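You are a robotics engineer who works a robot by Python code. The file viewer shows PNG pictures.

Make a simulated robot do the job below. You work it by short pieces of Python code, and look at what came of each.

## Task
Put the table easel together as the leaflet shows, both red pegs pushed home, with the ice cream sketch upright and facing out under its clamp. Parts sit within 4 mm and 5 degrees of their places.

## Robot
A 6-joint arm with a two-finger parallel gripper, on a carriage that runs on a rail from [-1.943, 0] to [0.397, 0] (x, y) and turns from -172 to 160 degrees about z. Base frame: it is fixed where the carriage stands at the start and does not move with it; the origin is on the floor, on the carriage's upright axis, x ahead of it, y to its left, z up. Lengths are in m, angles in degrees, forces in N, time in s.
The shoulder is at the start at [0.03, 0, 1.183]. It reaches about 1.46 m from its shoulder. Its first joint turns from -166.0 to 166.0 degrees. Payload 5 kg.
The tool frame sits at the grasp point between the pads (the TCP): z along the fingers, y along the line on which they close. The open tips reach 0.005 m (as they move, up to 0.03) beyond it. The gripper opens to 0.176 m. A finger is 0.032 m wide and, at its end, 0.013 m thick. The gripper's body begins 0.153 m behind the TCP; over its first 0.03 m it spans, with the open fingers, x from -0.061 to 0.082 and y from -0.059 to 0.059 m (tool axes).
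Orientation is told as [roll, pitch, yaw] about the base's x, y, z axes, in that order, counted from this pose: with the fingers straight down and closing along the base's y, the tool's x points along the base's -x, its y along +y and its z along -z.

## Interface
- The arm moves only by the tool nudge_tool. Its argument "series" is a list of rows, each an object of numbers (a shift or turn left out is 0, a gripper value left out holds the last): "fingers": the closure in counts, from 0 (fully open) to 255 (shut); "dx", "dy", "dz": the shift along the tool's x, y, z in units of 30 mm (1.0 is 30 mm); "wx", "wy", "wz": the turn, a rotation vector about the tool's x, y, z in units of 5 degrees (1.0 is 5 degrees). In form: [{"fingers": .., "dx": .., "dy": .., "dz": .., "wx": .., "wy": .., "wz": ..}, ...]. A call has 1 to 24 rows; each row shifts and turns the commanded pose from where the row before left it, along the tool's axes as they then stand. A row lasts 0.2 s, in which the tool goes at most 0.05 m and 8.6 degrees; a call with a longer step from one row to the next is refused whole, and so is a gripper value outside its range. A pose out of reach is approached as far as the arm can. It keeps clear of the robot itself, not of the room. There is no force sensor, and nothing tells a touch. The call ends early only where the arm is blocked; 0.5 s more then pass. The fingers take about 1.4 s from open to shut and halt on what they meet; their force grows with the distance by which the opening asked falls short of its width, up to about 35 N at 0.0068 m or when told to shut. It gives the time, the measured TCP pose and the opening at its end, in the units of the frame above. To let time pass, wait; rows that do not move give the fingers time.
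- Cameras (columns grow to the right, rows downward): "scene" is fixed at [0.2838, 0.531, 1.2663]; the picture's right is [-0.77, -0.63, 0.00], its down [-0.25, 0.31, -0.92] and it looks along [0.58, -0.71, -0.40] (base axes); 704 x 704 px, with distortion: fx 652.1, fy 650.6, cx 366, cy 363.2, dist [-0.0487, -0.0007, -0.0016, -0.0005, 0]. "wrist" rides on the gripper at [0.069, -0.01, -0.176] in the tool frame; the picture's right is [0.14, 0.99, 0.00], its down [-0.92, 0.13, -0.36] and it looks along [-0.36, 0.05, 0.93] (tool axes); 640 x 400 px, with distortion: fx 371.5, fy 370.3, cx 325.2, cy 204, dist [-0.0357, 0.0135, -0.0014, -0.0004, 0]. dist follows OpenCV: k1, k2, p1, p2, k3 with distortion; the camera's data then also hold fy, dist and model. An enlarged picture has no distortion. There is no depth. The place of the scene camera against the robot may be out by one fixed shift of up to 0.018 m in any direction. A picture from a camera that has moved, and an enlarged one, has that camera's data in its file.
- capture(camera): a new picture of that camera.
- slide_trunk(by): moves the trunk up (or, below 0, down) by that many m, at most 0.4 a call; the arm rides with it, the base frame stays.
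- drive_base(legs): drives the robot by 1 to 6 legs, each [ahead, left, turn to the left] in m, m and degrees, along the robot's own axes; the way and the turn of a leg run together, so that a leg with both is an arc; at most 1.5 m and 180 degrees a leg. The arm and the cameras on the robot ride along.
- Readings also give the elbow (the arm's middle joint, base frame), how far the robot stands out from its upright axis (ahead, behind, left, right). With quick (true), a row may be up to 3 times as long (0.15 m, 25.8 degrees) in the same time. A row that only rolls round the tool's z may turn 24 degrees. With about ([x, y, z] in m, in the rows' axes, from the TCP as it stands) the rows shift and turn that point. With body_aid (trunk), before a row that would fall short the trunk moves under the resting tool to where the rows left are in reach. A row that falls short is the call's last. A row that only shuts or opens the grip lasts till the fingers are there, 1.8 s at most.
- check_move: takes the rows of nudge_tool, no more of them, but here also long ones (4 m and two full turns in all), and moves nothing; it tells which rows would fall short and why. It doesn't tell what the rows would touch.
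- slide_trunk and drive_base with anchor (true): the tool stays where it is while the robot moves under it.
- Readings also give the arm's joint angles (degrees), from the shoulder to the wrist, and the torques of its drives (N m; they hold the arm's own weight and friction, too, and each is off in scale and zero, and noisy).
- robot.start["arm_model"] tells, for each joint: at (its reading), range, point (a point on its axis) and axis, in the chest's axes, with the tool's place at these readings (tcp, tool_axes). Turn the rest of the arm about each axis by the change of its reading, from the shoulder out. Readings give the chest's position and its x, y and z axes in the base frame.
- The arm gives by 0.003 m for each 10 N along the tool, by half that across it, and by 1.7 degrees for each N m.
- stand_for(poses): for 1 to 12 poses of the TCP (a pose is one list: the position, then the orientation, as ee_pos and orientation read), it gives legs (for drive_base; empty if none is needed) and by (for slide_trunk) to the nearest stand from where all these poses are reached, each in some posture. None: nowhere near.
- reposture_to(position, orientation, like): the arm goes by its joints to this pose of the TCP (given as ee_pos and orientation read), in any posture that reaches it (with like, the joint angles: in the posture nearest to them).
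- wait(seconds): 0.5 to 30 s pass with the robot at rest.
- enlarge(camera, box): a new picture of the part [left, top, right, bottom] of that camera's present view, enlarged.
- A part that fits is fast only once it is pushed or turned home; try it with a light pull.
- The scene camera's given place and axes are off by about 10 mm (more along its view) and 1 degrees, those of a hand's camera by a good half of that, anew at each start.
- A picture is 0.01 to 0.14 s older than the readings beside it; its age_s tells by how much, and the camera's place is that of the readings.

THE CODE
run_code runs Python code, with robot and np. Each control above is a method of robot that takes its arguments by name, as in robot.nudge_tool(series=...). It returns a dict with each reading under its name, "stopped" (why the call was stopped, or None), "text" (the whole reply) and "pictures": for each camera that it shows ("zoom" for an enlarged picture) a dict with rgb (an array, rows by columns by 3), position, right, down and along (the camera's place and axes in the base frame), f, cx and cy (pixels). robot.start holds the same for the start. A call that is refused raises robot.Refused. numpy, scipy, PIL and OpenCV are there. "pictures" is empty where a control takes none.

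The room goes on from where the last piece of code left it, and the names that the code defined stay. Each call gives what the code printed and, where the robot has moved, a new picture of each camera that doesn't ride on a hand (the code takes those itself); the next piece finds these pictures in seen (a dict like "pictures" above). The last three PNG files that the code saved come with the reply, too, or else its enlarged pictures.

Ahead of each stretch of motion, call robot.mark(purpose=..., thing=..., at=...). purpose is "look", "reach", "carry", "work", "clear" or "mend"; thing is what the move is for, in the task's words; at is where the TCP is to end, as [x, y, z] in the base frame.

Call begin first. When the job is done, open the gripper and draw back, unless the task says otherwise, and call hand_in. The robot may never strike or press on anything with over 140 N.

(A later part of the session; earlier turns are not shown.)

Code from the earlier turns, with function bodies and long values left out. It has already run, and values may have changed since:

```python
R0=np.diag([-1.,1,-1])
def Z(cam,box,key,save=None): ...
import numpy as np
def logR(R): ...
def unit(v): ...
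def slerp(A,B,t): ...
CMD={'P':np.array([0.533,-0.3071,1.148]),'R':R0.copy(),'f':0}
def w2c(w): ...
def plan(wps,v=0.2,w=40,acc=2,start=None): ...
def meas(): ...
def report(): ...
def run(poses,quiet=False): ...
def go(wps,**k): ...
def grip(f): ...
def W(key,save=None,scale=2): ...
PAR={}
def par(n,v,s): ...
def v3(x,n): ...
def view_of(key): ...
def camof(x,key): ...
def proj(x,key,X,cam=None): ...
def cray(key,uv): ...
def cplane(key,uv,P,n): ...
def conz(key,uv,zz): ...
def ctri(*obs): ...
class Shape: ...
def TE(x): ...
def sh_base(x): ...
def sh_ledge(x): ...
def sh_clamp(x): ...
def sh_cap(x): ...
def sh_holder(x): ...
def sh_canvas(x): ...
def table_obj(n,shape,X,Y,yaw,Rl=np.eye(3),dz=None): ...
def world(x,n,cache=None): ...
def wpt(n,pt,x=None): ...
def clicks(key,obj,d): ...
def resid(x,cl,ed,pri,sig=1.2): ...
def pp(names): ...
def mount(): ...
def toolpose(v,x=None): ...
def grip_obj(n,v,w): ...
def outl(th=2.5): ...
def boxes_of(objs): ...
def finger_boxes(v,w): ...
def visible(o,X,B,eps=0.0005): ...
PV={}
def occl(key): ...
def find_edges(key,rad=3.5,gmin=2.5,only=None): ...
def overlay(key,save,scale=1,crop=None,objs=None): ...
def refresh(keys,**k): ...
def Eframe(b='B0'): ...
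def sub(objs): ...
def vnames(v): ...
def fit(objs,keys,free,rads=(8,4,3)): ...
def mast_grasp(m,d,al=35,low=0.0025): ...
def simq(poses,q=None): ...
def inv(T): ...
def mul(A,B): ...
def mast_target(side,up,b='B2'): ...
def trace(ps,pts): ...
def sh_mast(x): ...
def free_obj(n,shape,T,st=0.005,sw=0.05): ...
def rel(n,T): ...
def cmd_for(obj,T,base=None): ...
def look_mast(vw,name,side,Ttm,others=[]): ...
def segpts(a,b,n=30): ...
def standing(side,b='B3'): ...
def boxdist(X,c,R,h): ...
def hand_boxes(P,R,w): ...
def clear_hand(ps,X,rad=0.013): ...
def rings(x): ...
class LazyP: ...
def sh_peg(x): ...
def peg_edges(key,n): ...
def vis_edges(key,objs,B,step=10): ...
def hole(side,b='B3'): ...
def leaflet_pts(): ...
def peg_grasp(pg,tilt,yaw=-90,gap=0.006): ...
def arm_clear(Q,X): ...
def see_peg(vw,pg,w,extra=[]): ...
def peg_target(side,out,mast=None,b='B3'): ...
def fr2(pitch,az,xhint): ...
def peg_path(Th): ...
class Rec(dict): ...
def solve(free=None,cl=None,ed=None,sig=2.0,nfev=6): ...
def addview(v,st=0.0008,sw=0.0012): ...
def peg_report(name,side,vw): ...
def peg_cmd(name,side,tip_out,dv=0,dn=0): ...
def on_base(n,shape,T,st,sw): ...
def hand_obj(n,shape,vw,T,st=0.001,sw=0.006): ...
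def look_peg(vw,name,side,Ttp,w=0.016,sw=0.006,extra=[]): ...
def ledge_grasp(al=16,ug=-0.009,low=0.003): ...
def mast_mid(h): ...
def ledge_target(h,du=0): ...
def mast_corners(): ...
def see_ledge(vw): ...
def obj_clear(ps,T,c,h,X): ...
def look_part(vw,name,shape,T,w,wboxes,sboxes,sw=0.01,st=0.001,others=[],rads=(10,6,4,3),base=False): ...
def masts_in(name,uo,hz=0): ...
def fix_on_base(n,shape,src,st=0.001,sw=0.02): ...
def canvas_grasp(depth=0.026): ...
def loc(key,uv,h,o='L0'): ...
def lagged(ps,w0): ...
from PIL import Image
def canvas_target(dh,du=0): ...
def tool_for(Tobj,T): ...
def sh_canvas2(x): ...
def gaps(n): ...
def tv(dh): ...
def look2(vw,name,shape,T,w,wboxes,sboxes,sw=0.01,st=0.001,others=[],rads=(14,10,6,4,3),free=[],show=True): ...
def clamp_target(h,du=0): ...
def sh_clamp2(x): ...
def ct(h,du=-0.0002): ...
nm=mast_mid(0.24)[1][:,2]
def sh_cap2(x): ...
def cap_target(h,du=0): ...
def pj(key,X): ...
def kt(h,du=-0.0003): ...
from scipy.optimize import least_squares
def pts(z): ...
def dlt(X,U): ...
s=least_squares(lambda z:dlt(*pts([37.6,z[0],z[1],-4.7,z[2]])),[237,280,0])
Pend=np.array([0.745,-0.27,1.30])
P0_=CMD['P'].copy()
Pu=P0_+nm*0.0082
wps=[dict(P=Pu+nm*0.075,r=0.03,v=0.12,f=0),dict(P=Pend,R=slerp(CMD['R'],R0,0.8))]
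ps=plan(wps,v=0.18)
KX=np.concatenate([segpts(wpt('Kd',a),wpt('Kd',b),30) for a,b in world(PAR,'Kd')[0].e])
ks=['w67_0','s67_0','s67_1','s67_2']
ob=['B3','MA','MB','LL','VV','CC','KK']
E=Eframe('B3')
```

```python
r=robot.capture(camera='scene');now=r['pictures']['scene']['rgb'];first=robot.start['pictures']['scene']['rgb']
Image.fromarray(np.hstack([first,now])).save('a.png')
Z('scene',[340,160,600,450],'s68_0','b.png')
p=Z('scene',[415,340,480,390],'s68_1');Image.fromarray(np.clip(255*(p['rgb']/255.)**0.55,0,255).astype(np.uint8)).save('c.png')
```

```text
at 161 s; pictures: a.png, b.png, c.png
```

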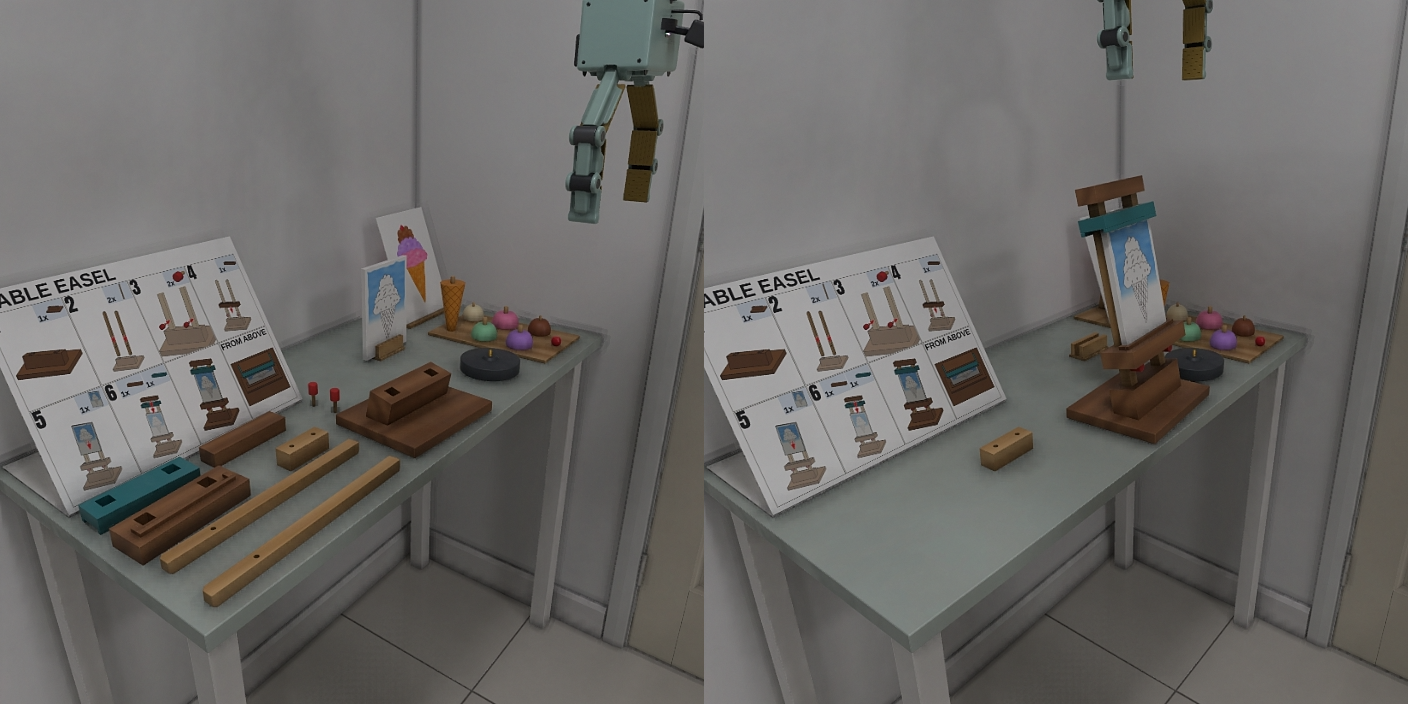

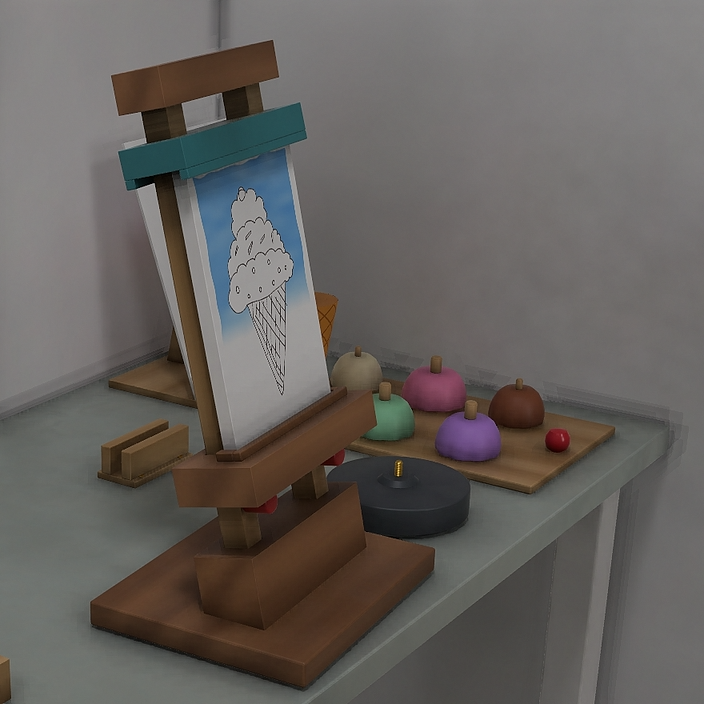

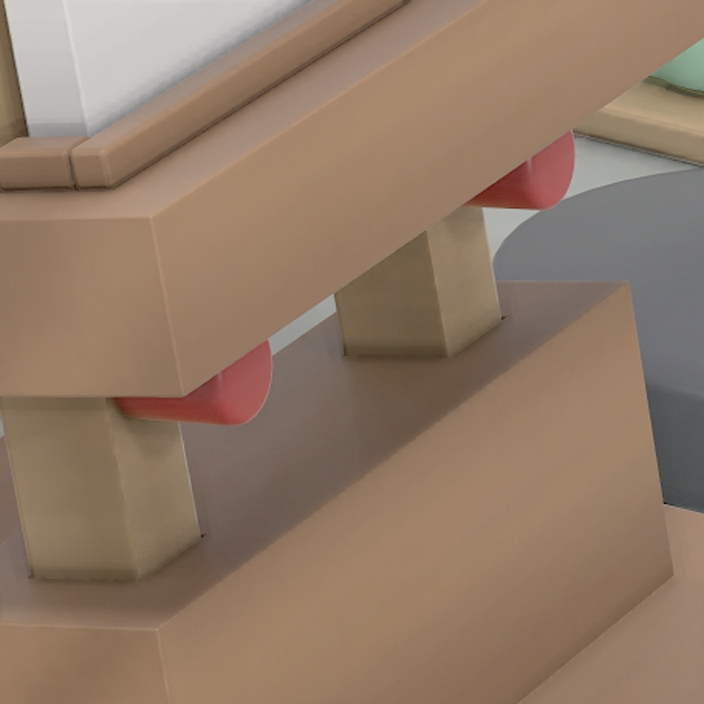

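Request:
hand_in()

```text
Handed in.
```

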